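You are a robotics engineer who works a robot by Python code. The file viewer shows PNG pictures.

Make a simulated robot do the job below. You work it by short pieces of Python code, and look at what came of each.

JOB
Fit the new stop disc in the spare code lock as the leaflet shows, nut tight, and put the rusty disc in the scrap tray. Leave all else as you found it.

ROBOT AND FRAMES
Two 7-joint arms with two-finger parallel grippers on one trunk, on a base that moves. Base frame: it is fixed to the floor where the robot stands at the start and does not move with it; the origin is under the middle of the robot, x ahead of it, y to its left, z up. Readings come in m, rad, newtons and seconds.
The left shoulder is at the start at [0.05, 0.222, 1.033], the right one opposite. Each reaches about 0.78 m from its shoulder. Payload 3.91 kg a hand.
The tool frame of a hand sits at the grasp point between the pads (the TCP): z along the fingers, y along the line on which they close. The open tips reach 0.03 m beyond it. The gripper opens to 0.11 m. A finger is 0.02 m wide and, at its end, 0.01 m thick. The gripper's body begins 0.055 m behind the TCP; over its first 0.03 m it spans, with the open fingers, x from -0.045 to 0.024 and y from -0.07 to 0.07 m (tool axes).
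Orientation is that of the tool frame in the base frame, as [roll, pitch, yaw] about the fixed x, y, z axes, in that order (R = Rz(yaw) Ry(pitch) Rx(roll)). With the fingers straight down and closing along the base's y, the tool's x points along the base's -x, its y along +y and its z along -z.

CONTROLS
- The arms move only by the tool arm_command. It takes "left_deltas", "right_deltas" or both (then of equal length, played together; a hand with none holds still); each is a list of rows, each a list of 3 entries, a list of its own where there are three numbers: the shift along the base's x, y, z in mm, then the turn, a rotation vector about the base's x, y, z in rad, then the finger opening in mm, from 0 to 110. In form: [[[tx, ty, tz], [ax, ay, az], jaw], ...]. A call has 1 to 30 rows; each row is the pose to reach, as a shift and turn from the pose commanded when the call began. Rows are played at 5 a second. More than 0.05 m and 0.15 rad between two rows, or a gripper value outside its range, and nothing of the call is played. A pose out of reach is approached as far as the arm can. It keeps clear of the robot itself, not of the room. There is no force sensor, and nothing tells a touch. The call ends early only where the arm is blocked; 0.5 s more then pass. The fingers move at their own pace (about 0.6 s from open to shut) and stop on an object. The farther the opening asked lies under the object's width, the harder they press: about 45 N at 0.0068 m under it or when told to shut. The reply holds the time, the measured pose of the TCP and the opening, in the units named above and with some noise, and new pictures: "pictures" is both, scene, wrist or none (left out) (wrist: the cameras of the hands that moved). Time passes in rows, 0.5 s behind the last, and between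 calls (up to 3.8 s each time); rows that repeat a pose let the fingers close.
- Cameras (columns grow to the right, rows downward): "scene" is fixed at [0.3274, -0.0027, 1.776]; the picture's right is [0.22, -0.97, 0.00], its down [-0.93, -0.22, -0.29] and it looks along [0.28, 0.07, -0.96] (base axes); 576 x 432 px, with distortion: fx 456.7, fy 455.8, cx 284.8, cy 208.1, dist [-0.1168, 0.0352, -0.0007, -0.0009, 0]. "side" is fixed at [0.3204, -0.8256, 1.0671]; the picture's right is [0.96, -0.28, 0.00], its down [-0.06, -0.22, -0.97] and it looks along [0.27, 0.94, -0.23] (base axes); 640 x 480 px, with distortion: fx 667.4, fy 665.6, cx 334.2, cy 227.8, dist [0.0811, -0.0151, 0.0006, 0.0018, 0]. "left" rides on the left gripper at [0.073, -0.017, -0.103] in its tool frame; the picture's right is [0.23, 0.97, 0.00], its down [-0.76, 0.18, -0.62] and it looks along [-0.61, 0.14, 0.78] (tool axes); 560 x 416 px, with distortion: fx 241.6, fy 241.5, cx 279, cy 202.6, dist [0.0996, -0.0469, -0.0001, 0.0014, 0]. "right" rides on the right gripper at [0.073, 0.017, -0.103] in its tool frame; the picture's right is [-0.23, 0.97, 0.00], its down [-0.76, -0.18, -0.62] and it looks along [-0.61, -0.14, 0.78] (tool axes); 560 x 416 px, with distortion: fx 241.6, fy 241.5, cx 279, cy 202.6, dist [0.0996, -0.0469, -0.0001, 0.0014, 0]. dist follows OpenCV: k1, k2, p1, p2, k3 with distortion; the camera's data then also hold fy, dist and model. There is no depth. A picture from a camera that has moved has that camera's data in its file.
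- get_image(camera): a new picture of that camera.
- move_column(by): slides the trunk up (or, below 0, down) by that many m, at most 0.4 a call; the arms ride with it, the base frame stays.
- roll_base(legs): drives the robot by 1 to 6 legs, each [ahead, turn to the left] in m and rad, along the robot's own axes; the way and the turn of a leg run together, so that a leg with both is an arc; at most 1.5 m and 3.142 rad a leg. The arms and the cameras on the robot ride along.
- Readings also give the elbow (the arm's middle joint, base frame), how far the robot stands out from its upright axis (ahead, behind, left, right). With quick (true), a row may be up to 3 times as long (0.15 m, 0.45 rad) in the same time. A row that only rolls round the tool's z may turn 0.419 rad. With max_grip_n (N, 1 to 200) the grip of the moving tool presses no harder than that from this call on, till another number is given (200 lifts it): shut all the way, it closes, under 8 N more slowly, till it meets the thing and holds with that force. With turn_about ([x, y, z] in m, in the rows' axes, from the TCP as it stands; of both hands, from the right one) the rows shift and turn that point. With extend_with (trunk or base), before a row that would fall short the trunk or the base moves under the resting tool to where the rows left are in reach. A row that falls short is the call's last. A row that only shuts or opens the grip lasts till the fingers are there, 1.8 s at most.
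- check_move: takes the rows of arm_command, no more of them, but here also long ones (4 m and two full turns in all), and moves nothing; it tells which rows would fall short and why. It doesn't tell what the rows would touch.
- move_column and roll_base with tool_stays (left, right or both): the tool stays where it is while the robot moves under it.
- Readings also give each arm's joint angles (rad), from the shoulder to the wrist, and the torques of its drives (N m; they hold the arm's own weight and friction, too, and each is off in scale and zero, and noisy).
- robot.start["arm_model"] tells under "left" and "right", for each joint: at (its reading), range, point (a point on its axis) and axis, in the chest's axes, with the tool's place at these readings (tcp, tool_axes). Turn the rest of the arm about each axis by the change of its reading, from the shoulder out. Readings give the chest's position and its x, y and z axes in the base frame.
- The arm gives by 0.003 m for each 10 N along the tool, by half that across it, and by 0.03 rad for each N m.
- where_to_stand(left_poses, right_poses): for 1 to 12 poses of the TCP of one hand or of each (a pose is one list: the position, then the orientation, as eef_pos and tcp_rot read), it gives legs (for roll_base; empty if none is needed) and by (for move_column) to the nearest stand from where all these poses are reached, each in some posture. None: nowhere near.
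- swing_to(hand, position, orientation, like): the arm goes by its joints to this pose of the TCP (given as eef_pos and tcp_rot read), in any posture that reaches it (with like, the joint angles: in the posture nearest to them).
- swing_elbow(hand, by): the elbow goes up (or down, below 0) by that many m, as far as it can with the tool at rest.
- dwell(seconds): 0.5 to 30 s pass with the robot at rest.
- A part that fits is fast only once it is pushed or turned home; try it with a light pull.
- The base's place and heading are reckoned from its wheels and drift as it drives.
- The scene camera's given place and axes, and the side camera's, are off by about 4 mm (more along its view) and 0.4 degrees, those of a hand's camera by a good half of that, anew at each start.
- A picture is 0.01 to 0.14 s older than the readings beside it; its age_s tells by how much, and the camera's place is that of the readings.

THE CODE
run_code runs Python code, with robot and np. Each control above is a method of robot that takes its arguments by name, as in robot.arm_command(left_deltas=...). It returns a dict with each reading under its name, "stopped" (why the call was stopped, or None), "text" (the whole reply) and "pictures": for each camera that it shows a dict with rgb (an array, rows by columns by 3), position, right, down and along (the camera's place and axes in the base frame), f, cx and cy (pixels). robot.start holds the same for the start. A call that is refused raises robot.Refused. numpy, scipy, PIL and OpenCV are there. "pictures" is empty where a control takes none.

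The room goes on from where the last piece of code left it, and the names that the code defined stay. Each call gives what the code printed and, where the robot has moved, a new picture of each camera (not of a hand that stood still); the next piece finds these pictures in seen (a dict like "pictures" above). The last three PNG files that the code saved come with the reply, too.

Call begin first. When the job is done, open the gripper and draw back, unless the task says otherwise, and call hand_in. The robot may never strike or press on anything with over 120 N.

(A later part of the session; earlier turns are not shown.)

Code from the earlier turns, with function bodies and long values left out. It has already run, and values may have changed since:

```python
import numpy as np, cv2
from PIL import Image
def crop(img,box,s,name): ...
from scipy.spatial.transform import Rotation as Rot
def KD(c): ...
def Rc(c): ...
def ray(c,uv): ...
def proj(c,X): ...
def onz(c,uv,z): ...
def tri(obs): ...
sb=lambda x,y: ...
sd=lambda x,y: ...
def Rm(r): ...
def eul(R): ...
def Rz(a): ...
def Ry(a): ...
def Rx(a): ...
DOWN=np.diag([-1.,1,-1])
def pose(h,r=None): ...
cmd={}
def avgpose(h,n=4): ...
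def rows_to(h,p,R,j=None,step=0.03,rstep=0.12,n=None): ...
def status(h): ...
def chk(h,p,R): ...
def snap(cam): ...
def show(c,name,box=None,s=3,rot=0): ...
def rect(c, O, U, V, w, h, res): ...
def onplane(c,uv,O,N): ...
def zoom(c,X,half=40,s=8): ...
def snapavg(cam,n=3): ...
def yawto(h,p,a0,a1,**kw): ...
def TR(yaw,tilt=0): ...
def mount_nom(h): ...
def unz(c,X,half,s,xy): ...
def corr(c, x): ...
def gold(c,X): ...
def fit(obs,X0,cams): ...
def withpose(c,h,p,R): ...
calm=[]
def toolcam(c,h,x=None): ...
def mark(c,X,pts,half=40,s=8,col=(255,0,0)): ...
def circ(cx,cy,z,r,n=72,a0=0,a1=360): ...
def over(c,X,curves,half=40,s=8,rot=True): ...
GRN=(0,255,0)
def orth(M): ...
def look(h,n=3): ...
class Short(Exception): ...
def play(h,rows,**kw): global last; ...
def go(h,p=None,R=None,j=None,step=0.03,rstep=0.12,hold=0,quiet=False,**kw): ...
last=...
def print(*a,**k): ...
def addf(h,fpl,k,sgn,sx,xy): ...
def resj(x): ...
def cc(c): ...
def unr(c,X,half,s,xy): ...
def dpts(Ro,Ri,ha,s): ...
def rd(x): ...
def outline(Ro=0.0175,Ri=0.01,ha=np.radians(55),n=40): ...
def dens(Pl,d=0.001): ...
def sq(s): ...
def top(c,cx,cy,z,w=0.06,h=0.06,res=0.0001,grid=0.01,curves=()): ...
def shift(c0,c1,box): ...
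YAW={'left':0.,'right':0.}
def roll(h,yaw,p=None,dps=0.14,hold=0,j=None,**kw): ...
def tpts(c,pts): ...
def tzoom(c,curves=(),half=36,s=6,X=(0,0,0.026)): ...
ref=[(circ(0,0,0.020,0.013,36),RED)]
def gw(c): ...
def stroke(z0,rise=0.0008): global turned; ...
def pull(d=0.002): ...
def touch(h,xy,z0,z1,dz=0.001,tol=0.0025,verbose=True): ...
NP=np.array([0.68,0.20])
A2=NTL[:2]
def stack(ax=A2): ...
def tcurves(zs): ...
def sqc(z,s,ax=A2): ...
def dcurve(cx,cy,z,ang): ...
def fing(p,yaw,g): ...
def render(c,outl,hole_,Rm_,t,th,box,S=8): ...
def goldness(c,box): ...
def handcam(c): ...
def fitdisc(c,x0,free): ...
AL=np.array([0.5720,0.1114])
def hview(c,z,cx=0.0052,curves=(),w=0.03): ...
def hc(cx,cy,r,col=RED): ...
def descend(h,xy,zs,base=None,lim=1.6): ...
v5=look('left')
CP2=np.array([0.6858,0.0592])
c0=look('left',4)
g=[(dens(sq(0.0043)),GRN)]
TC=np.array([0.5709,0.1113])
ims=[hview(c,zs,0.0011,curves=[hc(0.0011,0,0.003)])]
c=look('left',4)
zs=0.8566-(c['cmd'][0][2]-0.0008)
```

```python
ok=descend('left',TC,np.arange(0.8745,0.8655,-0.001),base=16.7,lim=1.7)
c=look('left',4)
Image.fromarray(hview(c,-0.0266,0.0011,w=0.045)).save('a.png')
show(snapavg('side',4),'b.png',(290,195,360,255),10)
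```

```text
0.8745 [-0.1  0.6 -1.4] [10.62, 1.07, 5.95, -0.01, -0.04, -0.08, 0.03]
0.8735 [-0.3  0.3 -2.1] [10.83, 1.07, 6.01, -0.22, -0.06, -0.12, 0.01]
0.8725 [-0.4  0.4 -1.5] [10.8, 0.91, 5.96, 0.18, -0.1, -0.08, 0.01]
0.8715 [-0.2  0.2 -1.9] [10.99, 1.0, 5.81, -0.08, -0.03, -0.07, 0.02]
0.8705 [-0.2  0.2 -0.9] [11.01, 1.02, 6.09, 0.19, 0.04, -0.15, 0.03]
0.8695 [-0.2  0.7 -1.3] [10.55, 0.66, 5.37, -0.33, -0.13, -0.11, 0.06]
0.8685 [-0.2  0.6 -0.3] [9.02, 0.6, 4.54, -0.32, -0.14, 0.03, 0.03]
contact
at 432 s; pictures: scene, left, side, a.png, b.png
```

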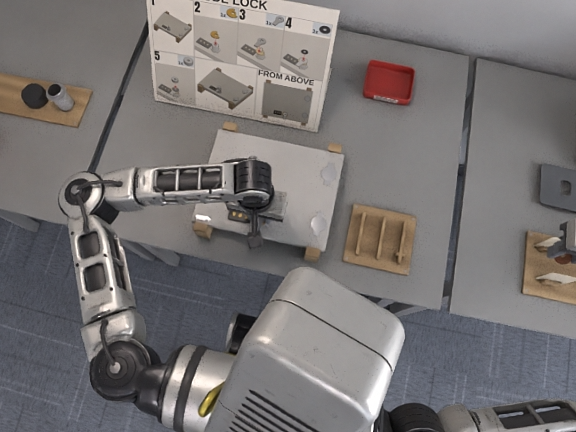

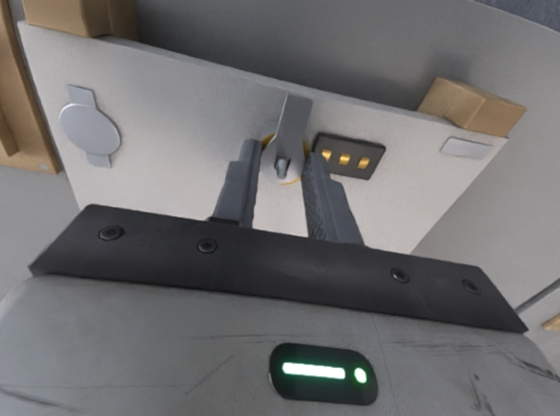

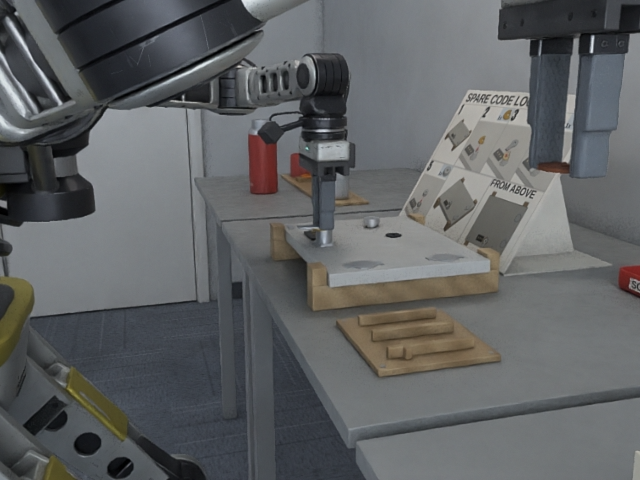

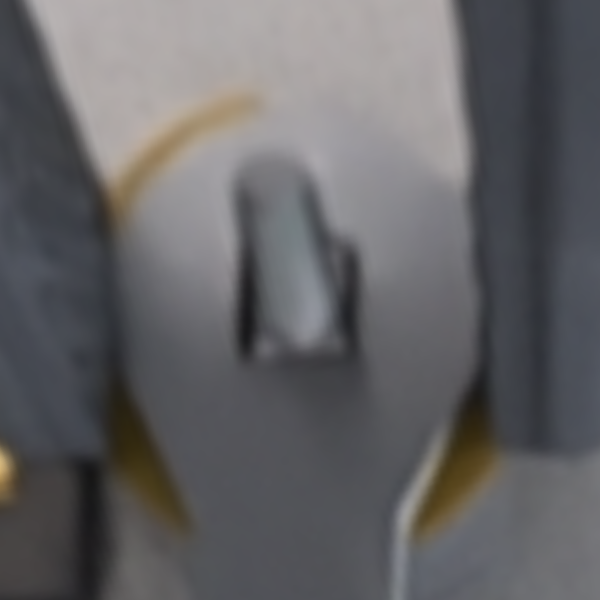

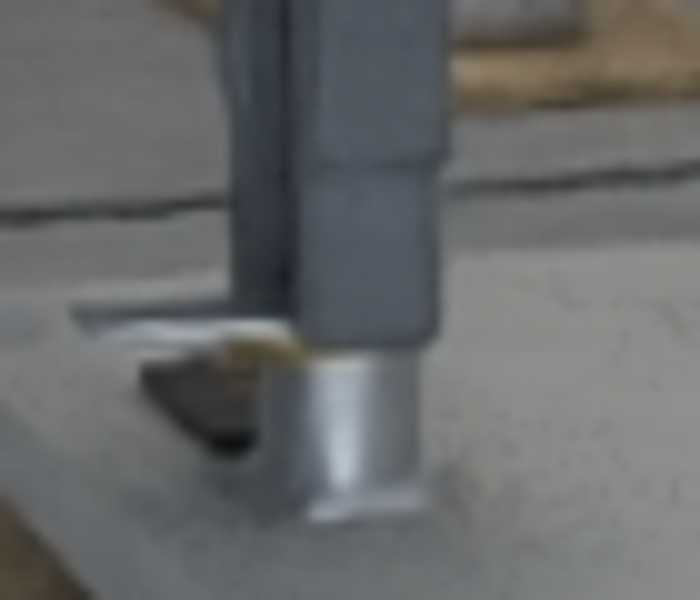

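```python
go('left',[*TC,0.8699],hold=1,quiet=True)
go('left',j=33,hold=4,quiet=True)
go('left',[*TC,0.876],step=0.002,quiet=True)
go('left',[*TC,0.895],step=0.008,j=40,quiet=True)
go('left',[AL[0]+0.04,AL[1],0.895],hold=2,quiet=True); v7=look('left'); s7=snapavg('side',4)
WP2=np.array([0.6895,0.1288])
go('left',[*WP2,0.89],j=34,quiet=True)
go('left',[*WP2,0.849],step=0.008,hold=1)
log=touch('left',WP2,0.846,0.8405,dz=0.001)
go('left',[*WP2,0.8432],hold=1,quiet=True)
c=look('left',4)
Image.fromarray(np.hstack([top(cc(v7),A2[0]-0.008,A2[1],0.8415,0.05,0.06,0.0001,grid=0.005),top(handcam(c),0,0,-0.0266,0.05,0.06,0.0001,grid=0.005)])).save('a.png')
show(s7,'b.png',(290,195,360,255),10)
```

```text
left t 439.8 pos [0.688  0.1287 0.8468] err mm [-1.5 -0.1 -2.2] rot err [ 0.002  0.005 -0.001] gap 0.0336 stopped None
   q [1.461, 0.503, -1.475, 1.431, 1.473, -1.602, 0.927] tau [13.52, 0.16, 5.99, -0.05, 0.0, -0.09, 0.0]
[(np.float64(0.846), 0.8444, 13.32), (np.float64(0.845), 0.843, 13.45), (np.float64(0.844), 0.8429, 13.5), (np.float64(0.843), 0.8425, 12.76), (np.float64(0.842), 0.8425, 11.41), (np.float64(0.841), 0.8425, 11.09)]
at 443 s; pictures: scene, left, side, a.png, b.png
```

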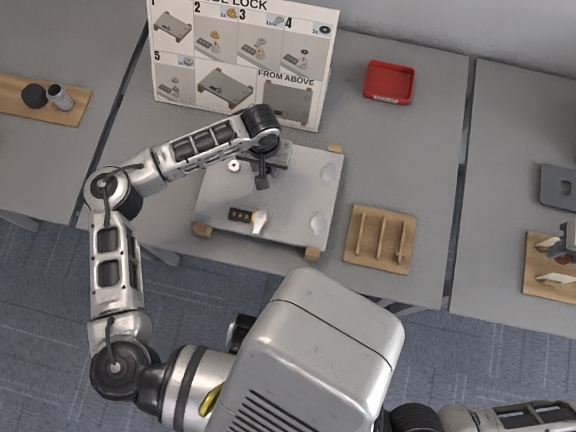

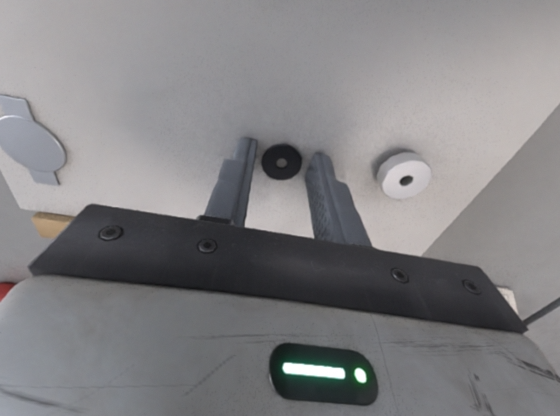

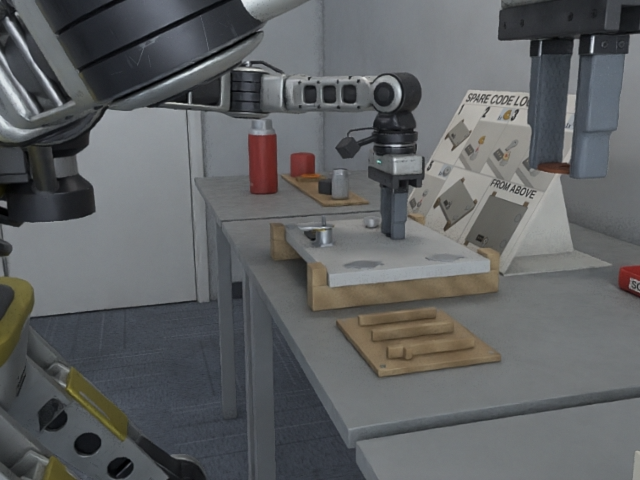

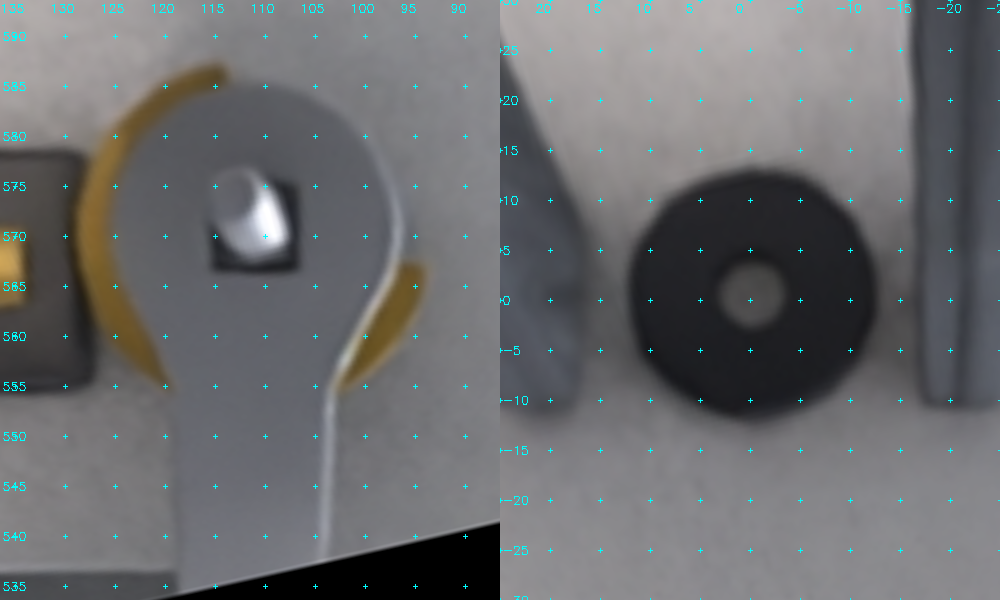

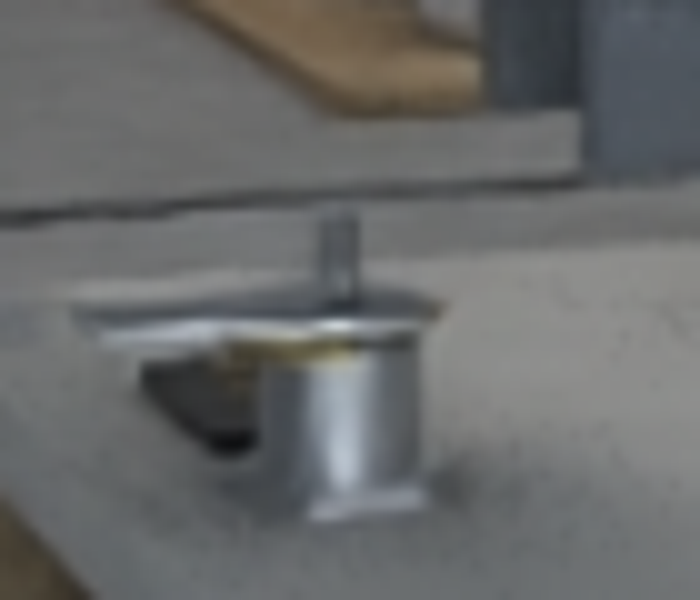

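```python
go('left',j=0,hold=6,max_grip_n=25)
go('left',[*WP2,0.848],step=0.002,quiet=True)
go('left',[*WP2,0.90],step=0.012,hold=1); c=look('left',4)
ims=[hview(c,-0.0266,0,curves=[hc(0,0,0.0038),hc(0,0,0.012,GRN)])]
TW=np.array([0.5711,0.1113])
go('left',[*TW,0.90],step=0.02,quiet=True)
go('left',[*TW,0.889],step=0.003,hold=2); c=look('left',4)
zs=0.8566-(c['cmd'][0][2]-0.0012)
ims.append(hview(c,zs,0.0009,curves=[hc(0.0009,0,0.003)]))
Image.fromarray(np.hstack(ims)).save('a.png')
```

```text
left t 445.2 pos [0.6877 0.1296 0.8427] err mm [-1.8  0.8 -0.5] rot err [-0.001  0.001 -0.002] gap 0.0225 stopped None
   q [1.45, 0.506, -1.477, 1.435, 1.463, -1.592, 0.927] tau [12.44, 0.73, 4.97, 0.14, -0.02, -0.24, 0.05]
left t 447.6 pos [0.6885 0.1304 0.8983] err mm [-1.   1.6 -1.7] rot err [-0.001  0.001 -0.002] gap 0.0225 stopped None
   q [1.536, 0.503, -1.417, 1.435, 1.522, -1.702, 0.93] tau [13.96, 1.06, 6.24, 0.42, 0.12, -0.28, 0.1]
left t 450.5 pos [0.5701 0.1111 0.8867] err mm [-1.  -0.2 -2.3] rot err [-0.001  0.001 -0.002] gap 0.0225 stopped None
   q [1.47, 0.639, -1.388, 1.97, 1.543, -1.716, 1.325] tau [11.11, 1.25, 5.92, 0.16, 0.09, -0.14, 0.04]
at 451 s; pictures: scene, left, side, a.png
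```

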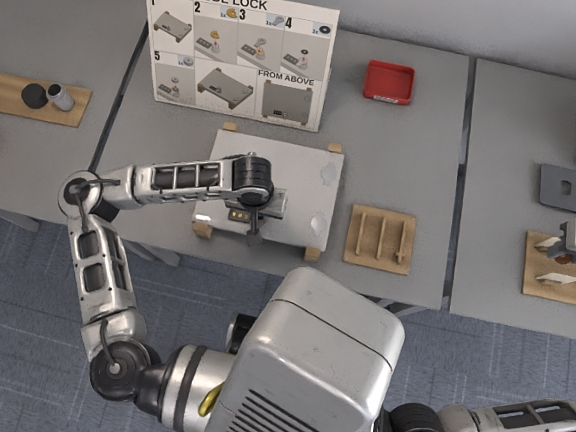

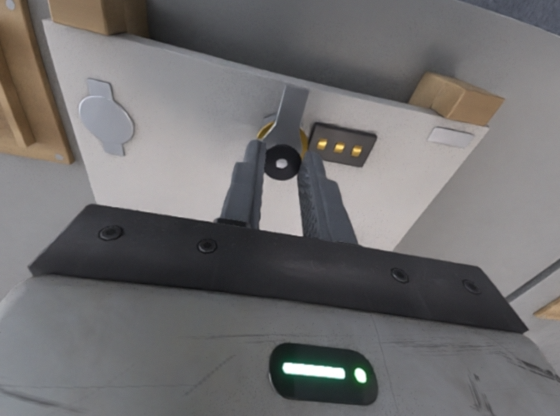

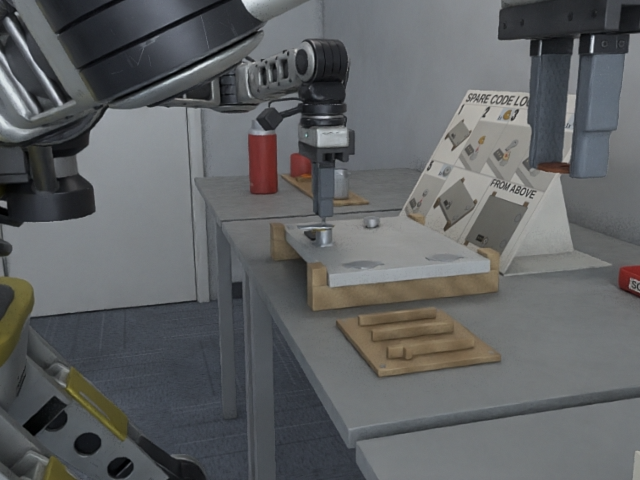

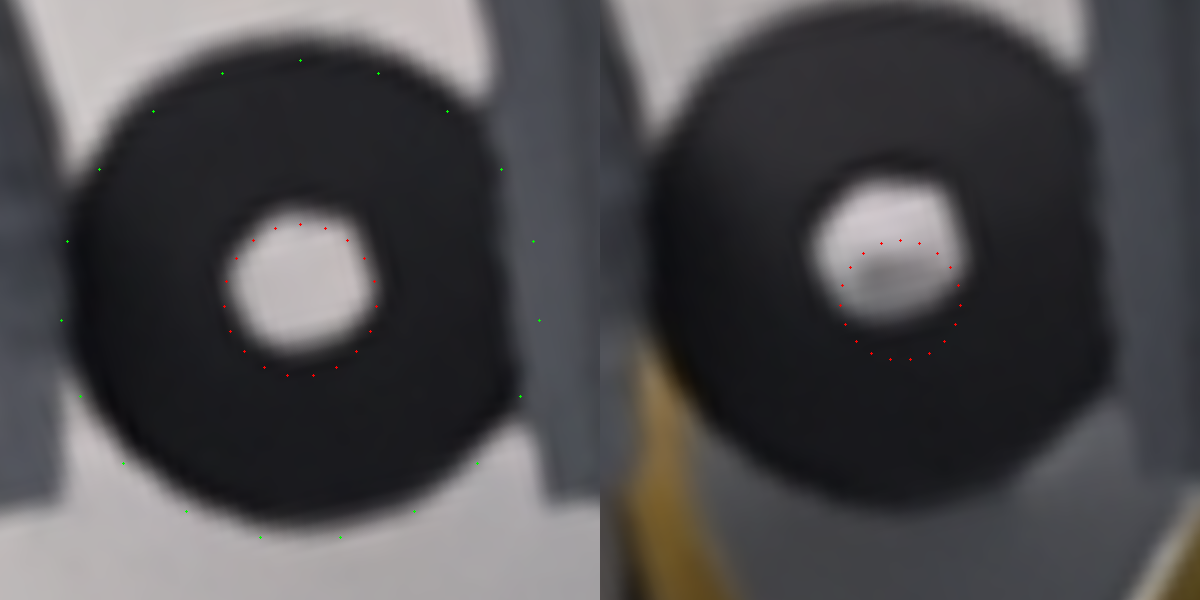

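```python
TW=np.array([0.5708,0.1113])
ok=descend('left',TW,list(np.arange(0.8875,0.8755,-0.0015))+list(np.arange(0.8755,0.868,-0.001)),base=16.7,lim=1.7)
c=look('left',4)
Image.fromarray(hview(c,-0.0266,0.0011,w=0.045)).save('a.png')
show(snapavg('side',4),'b.png',(290,195,360,255),10)
```

```text
0.8875 [-0.1  1.1 -1. ] [10.84, 1.11, 5.71, -0.15, -0.05, -0.06, 0.01]
0.8860 [-0.3  0.4 -1.6] [10.82, 1.25, 5.88, 0.18, -0.04, -0.1, 0.04]
0.8845 [-1.7  0.4 -1.3] [10.88, 1.01, 5.78, 0.11, -0.03, -0.07, 0.03]
0.8830 [ 0.  -0.2 -1.1] [11.0, 0.96, 5.8, -0.22, -0.08, -0.05, -0.01]
0.8815 [-1.2  0.1 -0.5] [10.91, 0.82, 5.98, 0.04, -0.1, -0.11, 0.01]
0.8800 [-1.   0.5 -2.3] [10.65, 0.83, 5.4, -0.1, -0.04, -0.11, 0.05]
0.8785 [-0.1 -0.2 -0.2] [10.91, 0.65, 5.8, 0.05, -0.06, -0.1, 0.04]
0.8770 [-1.2  0.3 -2.2] [10.98, 1.17, 5.82, 0.21, -0.05, -0.1, -0.01]
0.8755 [ 0.1  0.5 -1.8] [10.53, 1.56, 5.99, -0.09, -0.15, -0.38, 0.09]
0.8755 [ 0.1  0.5 -1.8] [10.79, 1.63, 5.47, -0.26, -0.06, -0.44, 0.04]
0.8745 [ 0.1  0.4 -1.8] [10.84, 0.46, 5.61, -0.31, -0.15, -0.34, 0.06]
0.8735 [-0.5 -0.2 -1.3] [10.68, 0.55, 5.81, 0.03, -0.1, -0.22, 0.02]
0.8725 [ 0.6 -0.6 -1.5] [10.34, 0.71, 5.29, -0.29, -0.08, -0.1, 0.01]
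0.8715 [-0.8 -0.8 -0.5] [10.19, 1.27, 5.17, 0.11, 0.04, -0.11, 0.06]
0.8705 [-0.8 -0.8  0.5] [9.03, 0.64, 4.34, -0.31, -0.12, 0.01, -0.01]
contact
at 457 s; pictures: scene, left, side, a.png, b.png
```

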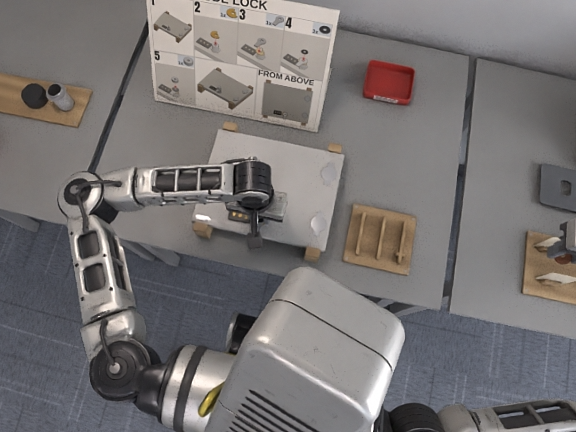

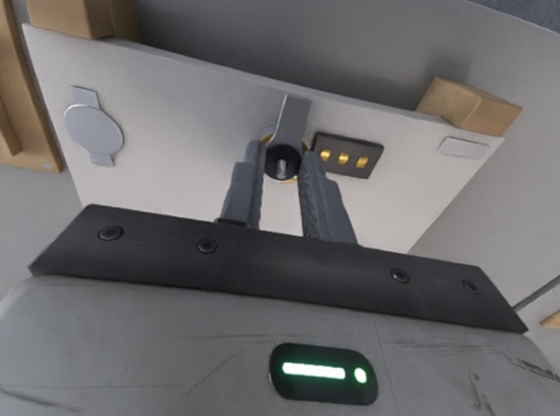

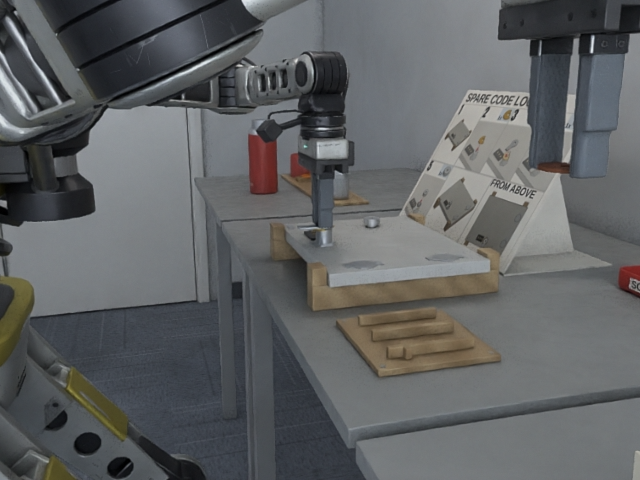

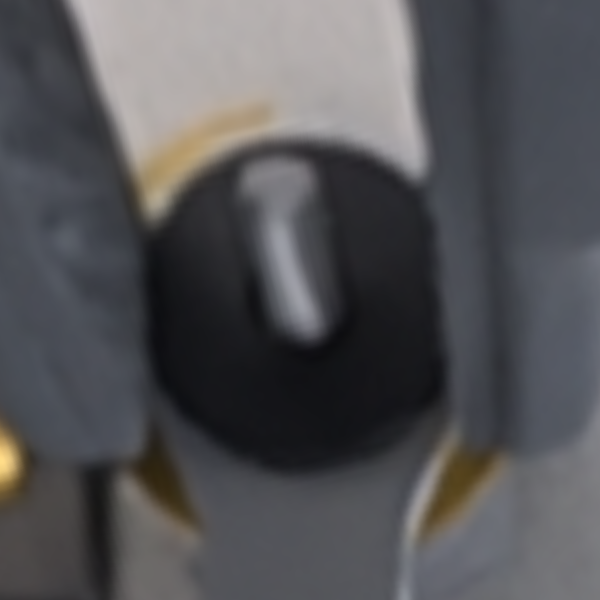

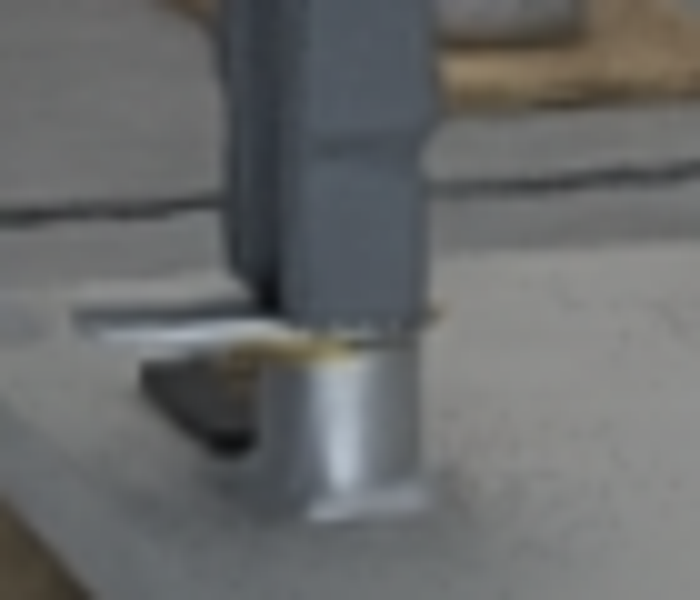

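```python
go('left',[*TW,0.8722],hold=1,quiet=True)
go('left',j=28,hold=4,quiet=True)
go('left',[*TW,0.879],step=0.002,quiet=True)
go('left',[*TW,0.90],step=0.008,quiet=True)
go('left',j=110,hold=3,quiet=True)
go('left',[AL[0],AL[1]+0.005,0.89],TR(-90,20),hold=1,quiet=True)
go('left',[AL[0],AL[1]+0.005,0.866],TR(-90,45),hold=2); v8=look('left')
go('left',[AL[0],AL[1]+0.005,0.90],step=0.012,quiet=True)
go('left',[0.64,0.17,0.905],DOWN,j=45,quiet=True); YAW['left']=0
go('left',[*NP,0.89],quiet=True)
go('left',[*NP,0.8485],step=0.008,hold=2); c=look('left',4)
Image.fromarray(np.hstack([over(cc(v8),[*A2,0.843],stack(),30,10),hview(c,-0.0203,0,curves=[hc(0,0,0.0033),hc(0,0,0.013,GRN)],w=0.04)])).save('a.png')
```

```text
left t 467.0 pos [0.5707 0.1166 0.8642] err mm [-1.3  0.2 -1.8] rot err [-0.002 -0.003 -0.004] gap 0.1098 stopped None
   q [1.07, 1.04, -1.178, 2.012, 1.854, -1.025, -0.789] tau [8.73, 3.49, 6.02, 1.05, 0.53, 0.31, 0.03]
left t 474.1 pos [0.6794 0.2012 0.8465] err mm [-0.6  1.2 -2. ] rot err [ 0.002 -0.002 -0.004] gap 0.0451 stopped None
   q [1.459, 0.707, -1.463, 1.541, 1.484, -1.604, 0.829] tau [12.89, 0.41, 6.27, -0.22, 0.05, -0.11, 0.03]
at 474 s; pictures: scene, left, side, a.png
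```

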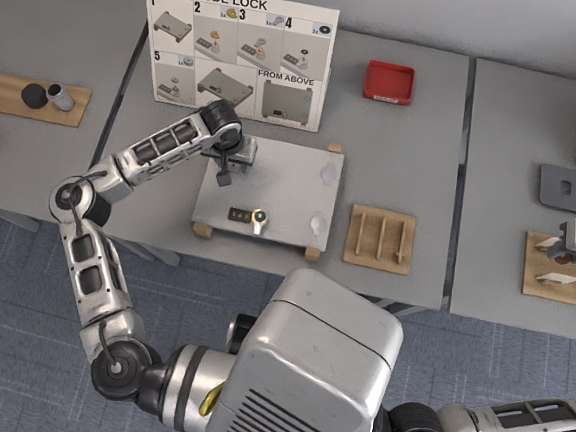

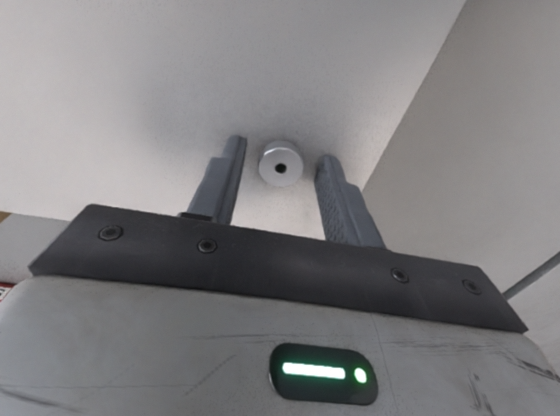

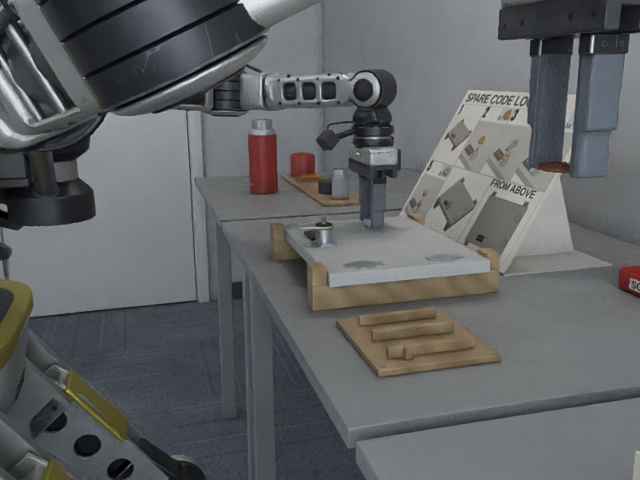

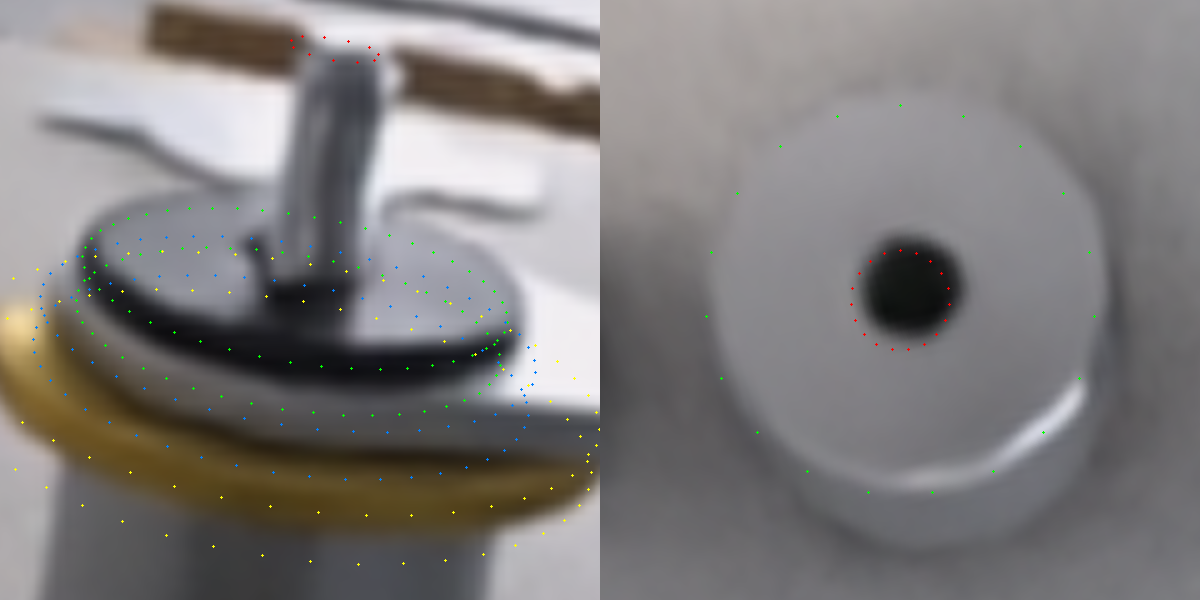

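```python
def sidev(c,y,res=0.0001):
    im=rect(cc(c),np.array([A2[0],y,0.837]),np.array([-1.,0,0]),np.array([0,0,1.]),0.045,0.06,res).copy()
    for z in np.arange(0.81,0.866,0.005):
        v=int(round((0.867-z)/res)); cv2.line(im,(0,v),(12,v),(0,255,255),1); cv2.putText(im,'%d'%round(z*1000),(14,v+4),0,0.4,(0,255,255),1)
        for u in range(75,450,50): cv2.circle(im,(u,v),1,(0,255,255),-1)
    return im
Image.fromarray(np.hstack([sidev(c,A2[1]+0.018) for c in (calm[9],v5,v8)])).save('a.png')
Image.fromarray(np.hstack([sidev(c,A2[1]) for c in (calm[9],v5,v8)])).save('b.png')
show(snapavg('side',6),'c.png',(290,195,360,255),10)
```

```text
at 474 s; pictures: a.png, b.png, c.png
```

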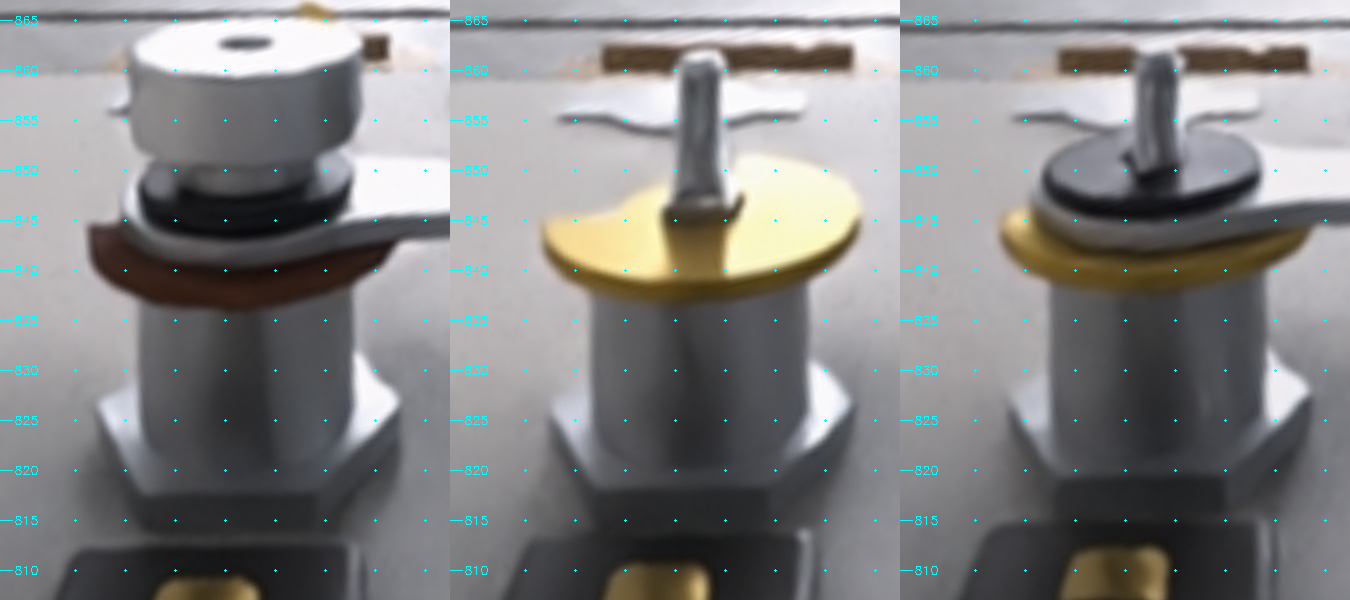

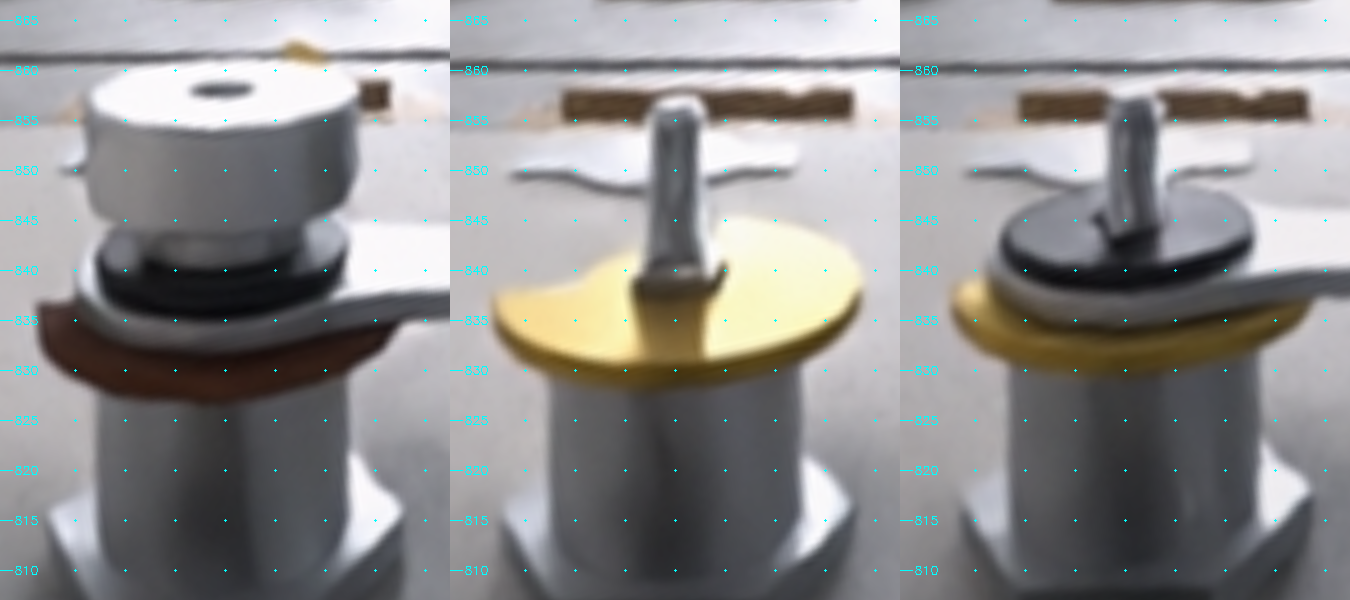

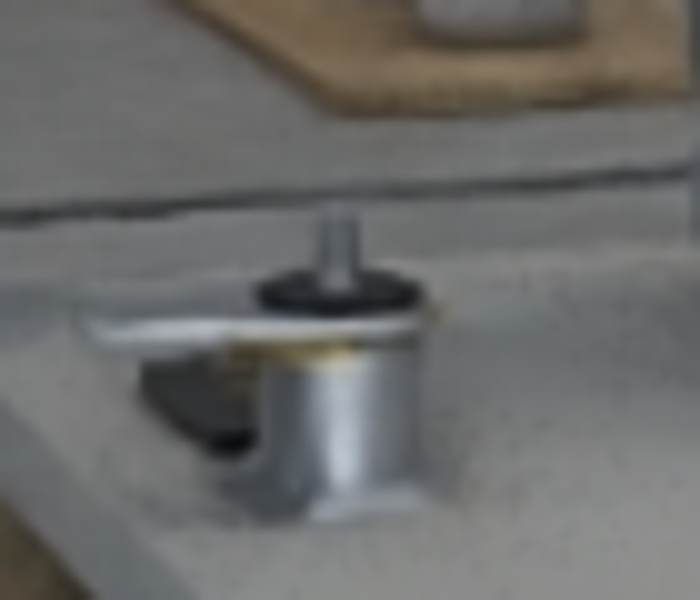

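```python
go('left',[NP[0]+0.0003,NP[1]-0.0004,0.8490],hold=1,quiet=True)
go('left',j=0,hold=6,max_grip_n=45)
go('left',[*NP,0.855],step=0.003,quiet=True)
go('left',[*NP,0.905],step=0.012,hold=1); c=look('left',4)
ims=[hview(c,-0.0203,0,curves=[hc(0,0,0.0033),hc(0,0,0.013,GRN)],w=0.04)]
AN=np.array([0.5719,0.1111])
roll('left',81,[*AN,0.905],hold=2); c=look('left',4)
ims.append(hview(c,0.8566-(0.905-0.001),0,curves=[hc(0,0,0.003)],w=0.04))
Image.fromarray(np.hstack(ims)).save('a.png'); status('left')
show(snapavg('side',4),'b.png',(290,175,360,255),10)
```

```text
left t 476.4 pos [0.6798 0.2001 0.8474] err mm [-0.5  0.5 -1.6] rot err [ 0.002 -0.    -0.004] gap 0.024 stopped None
   q [1.461, 0.705, -1.461, 1.538, 1.484, -1.606, 0.827] tau [13.06, 1.19, 6.21, -0.06, 0.01, -0.18, 0.05]
left t 478.9 pos [0.6788 0.201  0.9035] err mm [-1.2  1.  -1.5] rot err [ 0.002 -0.    -0.004] gap 0.024 stopped None
   q [1.546, 0.698, -1.405, 1.527, 1.545, -1.721, 0.827] tau [13.21, 0.03, 6.01, -0.32, 0.06, -0.17, -0.01]
left t 481.7 pos [0.5714 0.1116 0.9031] err mm [-0.5  0.5 -1.9] rot err [ 0.004 -0.001  0.005] gap 0.024 stopped None
   q [1.501, 0.63, -1.354, 1.958, 1.585, -1.756, 2.744] tau [10.79, 1.05, 5.89, -0.27, -0.08, -0.04, -0.01]
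at 482 s; pictures: scene, left, side, a.png, b.png
```

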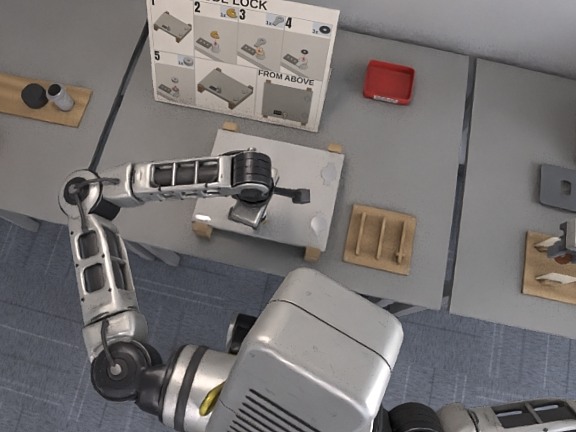

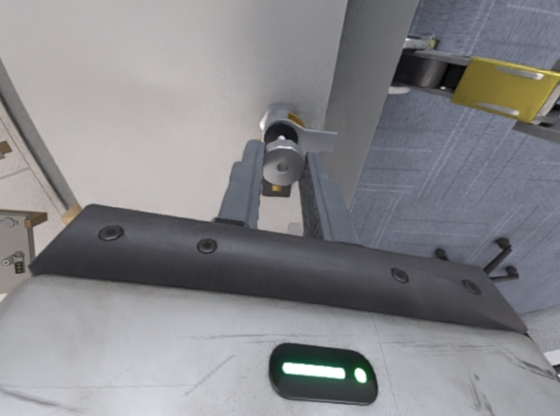

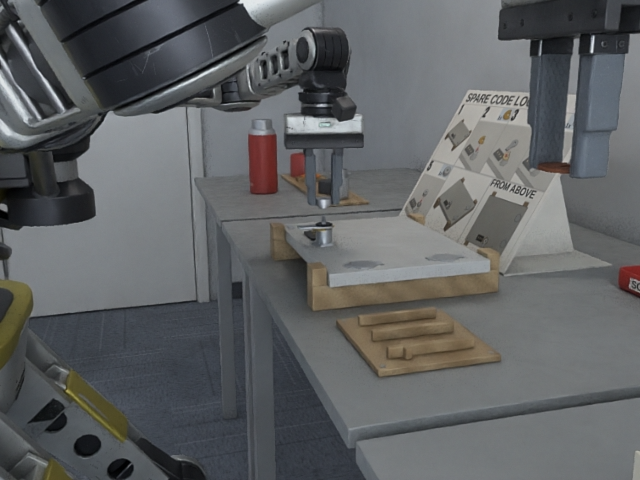

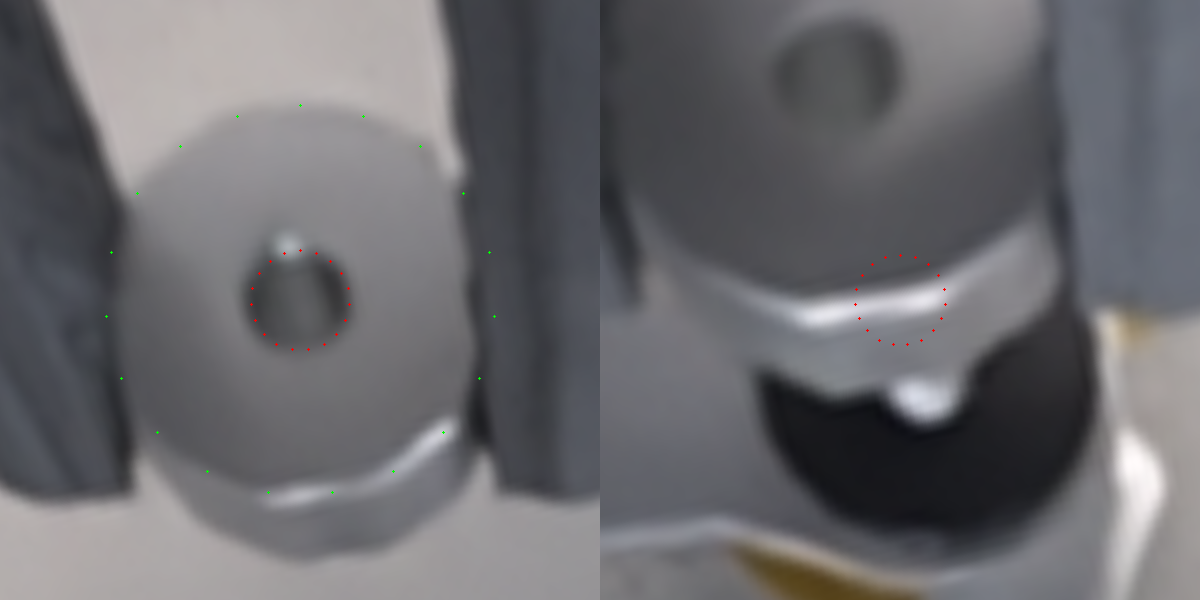

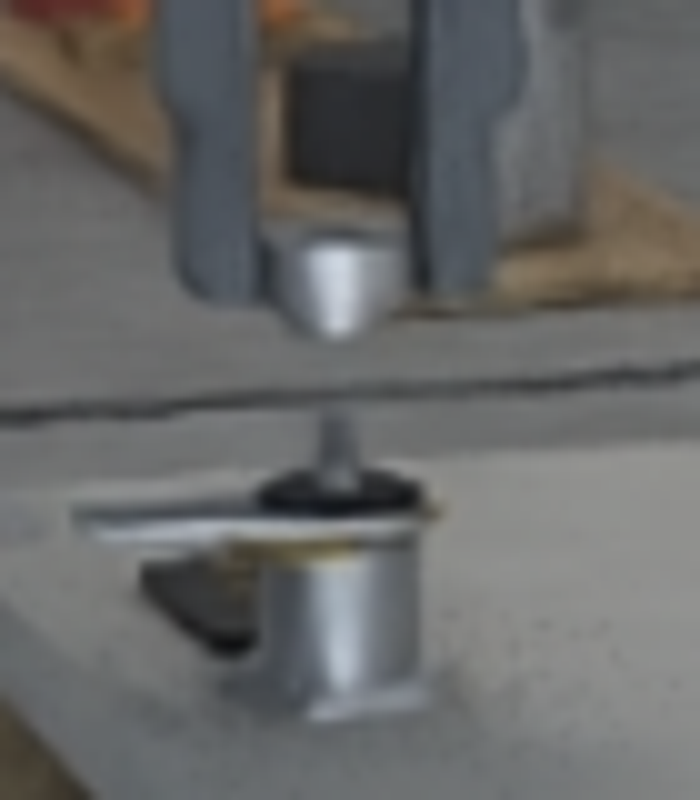

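```python
go('left',[*AN,0.897],step=0.003,hold=1,quiet=True)
ok=descend('left',AN,np.arange(0.896,0.8795,-0.001),base=16.7,lim=1.6)
c=look('left',4); Image.fromarray(tzoom(c,ref,45,7)).save('a.png')
show(snapavg('side',4),'b.png',(290,185,360,255),10)
```

```text
0.8960 [-0.8 -0.1 -2. ] [10.95, 1.22, 6.03, 0.04, -0.08, -0.1, 0.0]
0.8950 [-1.  -1.3 -2.5] [11.11, 1.18, 5.9, 0.2, -0.07, -0.08, 0.07]
0.8940 [-0.6  0.1 -0.8] [10.97, 1.23, 5.89, -0.06, -0.08, -0.05, 0.01]
0.8930 [-0.6  0.1  0.1] [11.28, 1.04, 6.05, -0.18, 0.02, -0.14, 0.03]
0.8920 [-1.5 -0.2 -0.6] [10.87, 1.16, 5.56, -0.05, -0.08, -0.07, 0.04]
0.8910 [-1.8  1.  -0.8] [11.17, 1.38, 5.78, 0.11, -0.05, -0.07, 0.03]
0.8900 [-0.3  0.3 -2.1] [10.98, 1.29, 5.93, -0.05, -0.07, -0.06, 0.05]
0.8890 [-0.3  0.5 -2.3] [10.83, 1.19, 5.81, 0.05, -0.07, -0.06, 0.03]
0.8880 [-0.3  0.4 -2.4] [10.74, 1.24, 5.74, 0.16, -0.07, -0.06, 0.01]
0.8870 [-0.8  0.5 -2.1] [10.97, 1.31, 5.75, -0.01, -0.05, -0.04, 0.01]
0.8860 [-0.9  0.5 -1.1] [10.94, 1.07, 6.14, 0.23, 0.03, -0.19, 0.06]
0.8850 [-0.7  0.3 -1.2] [10.57, 0.6, 5.51, 0.23, -0.05, -0.03, 0.04]
0.8840 [-0.6 -0.2 -1. ] [11.49, -0.19, 5.83, -0.05, 0.2, -0.15, 0.04]
0.8830 [-0.6 -0.3  0. ] [9.9, -0.57, 5.42, -0.2, -0.1, 0.35, 0.02]
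0.8820 [-0.6 -0.3  1. ] [9.17, -0.34, 4.97, -0.23, -0.17, 0.59, 0.0]
contact
at 489 s; pictures: scene, left, side, a.png, b.png
```

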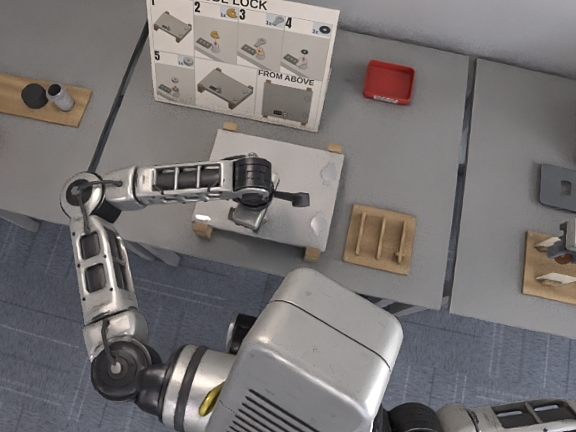

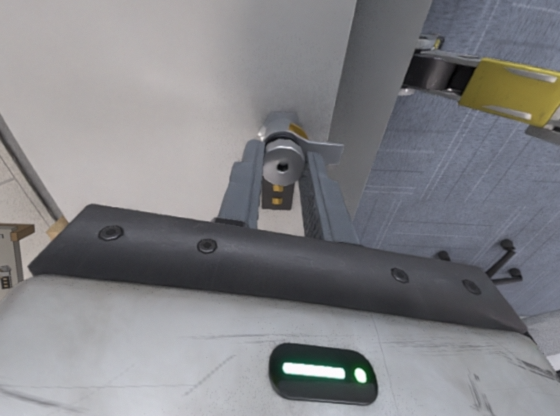

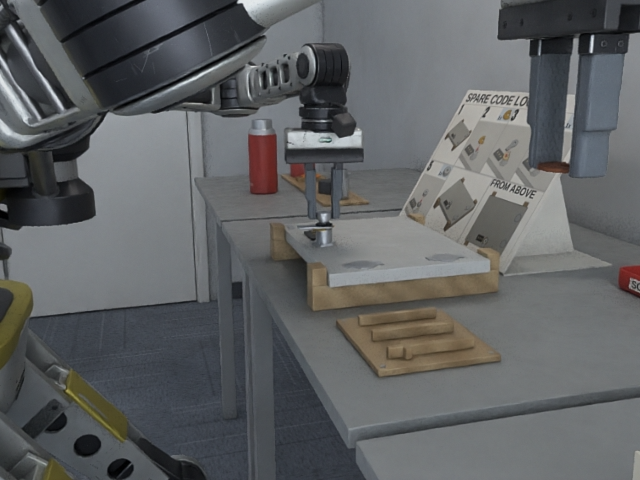

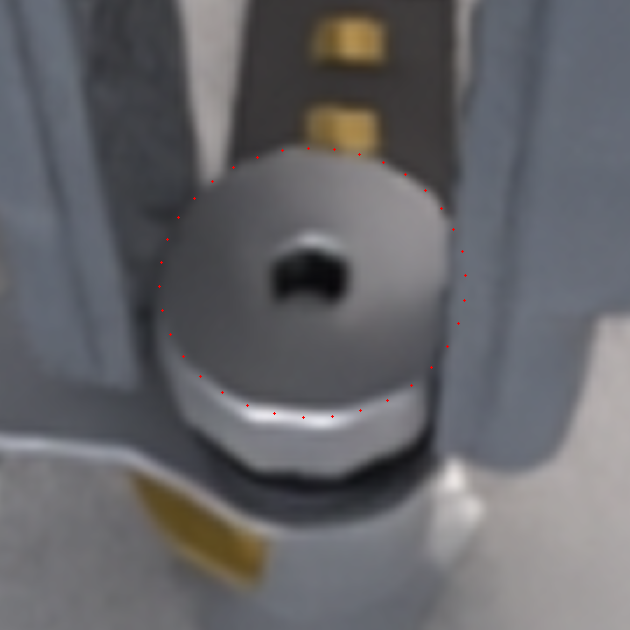

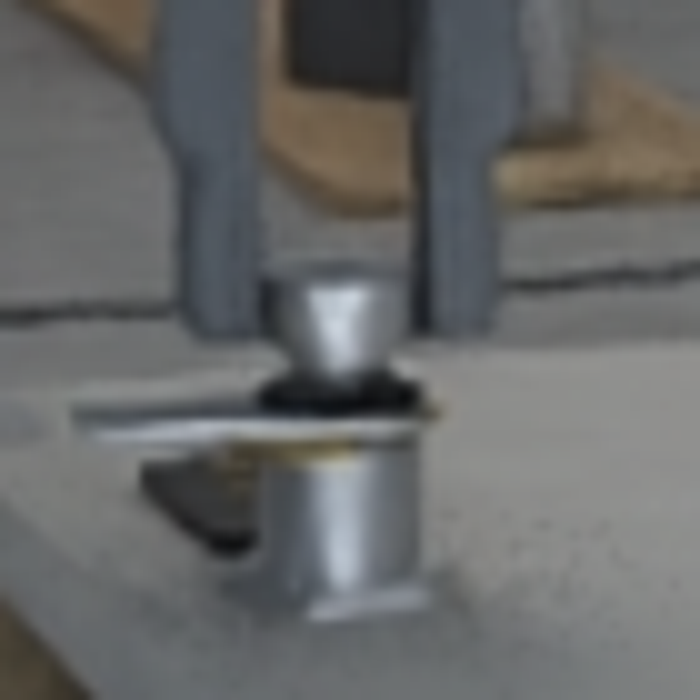

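```python
AN=np.array([0.5719,0.1112]); tin=0
def cw(zA,zB,ys,dps=0.2,lim=0.45):
    global tin
    y0=YAW['left']
    for y in ys:
        ya=YAW['left']
        roll('left',y,[*AN,zA+(zB-zA)*(y0-y)/(y0-ys[-1])],dps=dps); tin+=ya-y
        p,R=pose('left'); t=last['left_joint torques']
        print(tin,y,'tau7',t[6],'tau1',t[0],'gap',last['left_finger_gap'],'lag',np.round(Rot.from_matrix(R@cmd['left'][1].T).as_rotvec()[2],3),'z',p[2])
        if t[6]<-lim: return False
    return True
cw(0.8825,0.8817,[21,-39,-99,-159,-219],dps=0.14)
za=last['left_eef_pos'][2]; p0=cmd['left'][0].copy()
go('left',p0+[0,0,0.004],step=0.002,hold=1); print(za,last['left_eef_pos'][2])
go('left',p0+[0,0,0.001],hold=1)
```

```text
60.0 21 tau7 -0.02 tau1 9.35 gap 0.0237 lag -0.002 z 0.882
120.0 -39 tau7 -0.01 tau1 9.1 gap 0.0237 lag 0.003 z 0.8822
180.0 -99 tau7 -0.01 tau1 9.43 gap 0.0237 lag -0.001 z 0.8819
240.0 -159 tau7 -0.02 tau1 9.88 gap 0.0237 lag 0.0 z 0.8814
300.0 -219 tau7 -0.01 tau1 10.28 gap 0.0237 lag -0.0 z 0.8806
left t 499.9 pos [0.5713 0.112  0.8806] err mm [-0.6  0.8 -5.1] rot err [ 0.001  0.003 -0.   ] gap 0.0237 stopped None
   q [1.435, 0.632, -1.351, 1.967, 1.524, -1.742, -2.499] tau [13.64, 1.78, 8.11, -0.41, -0.37, -0.29, 0.01]
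0.8806 0.8806
left t 500.4 pos [0.5713 0.112  0.8806] err mm [-0.6  0.8 -2.1] rot err [-0.     0.004 -0.   ] gap 0.0237 stopped None
   q [1.433, 0.632, -1.351, 1.965, 1.522, -1.742, -2.501] tau [11.24, 1.06, 6.09, -0.92, -0.66, -0.13, 0.03]
at 500 s; pictures: scene, left, side
```

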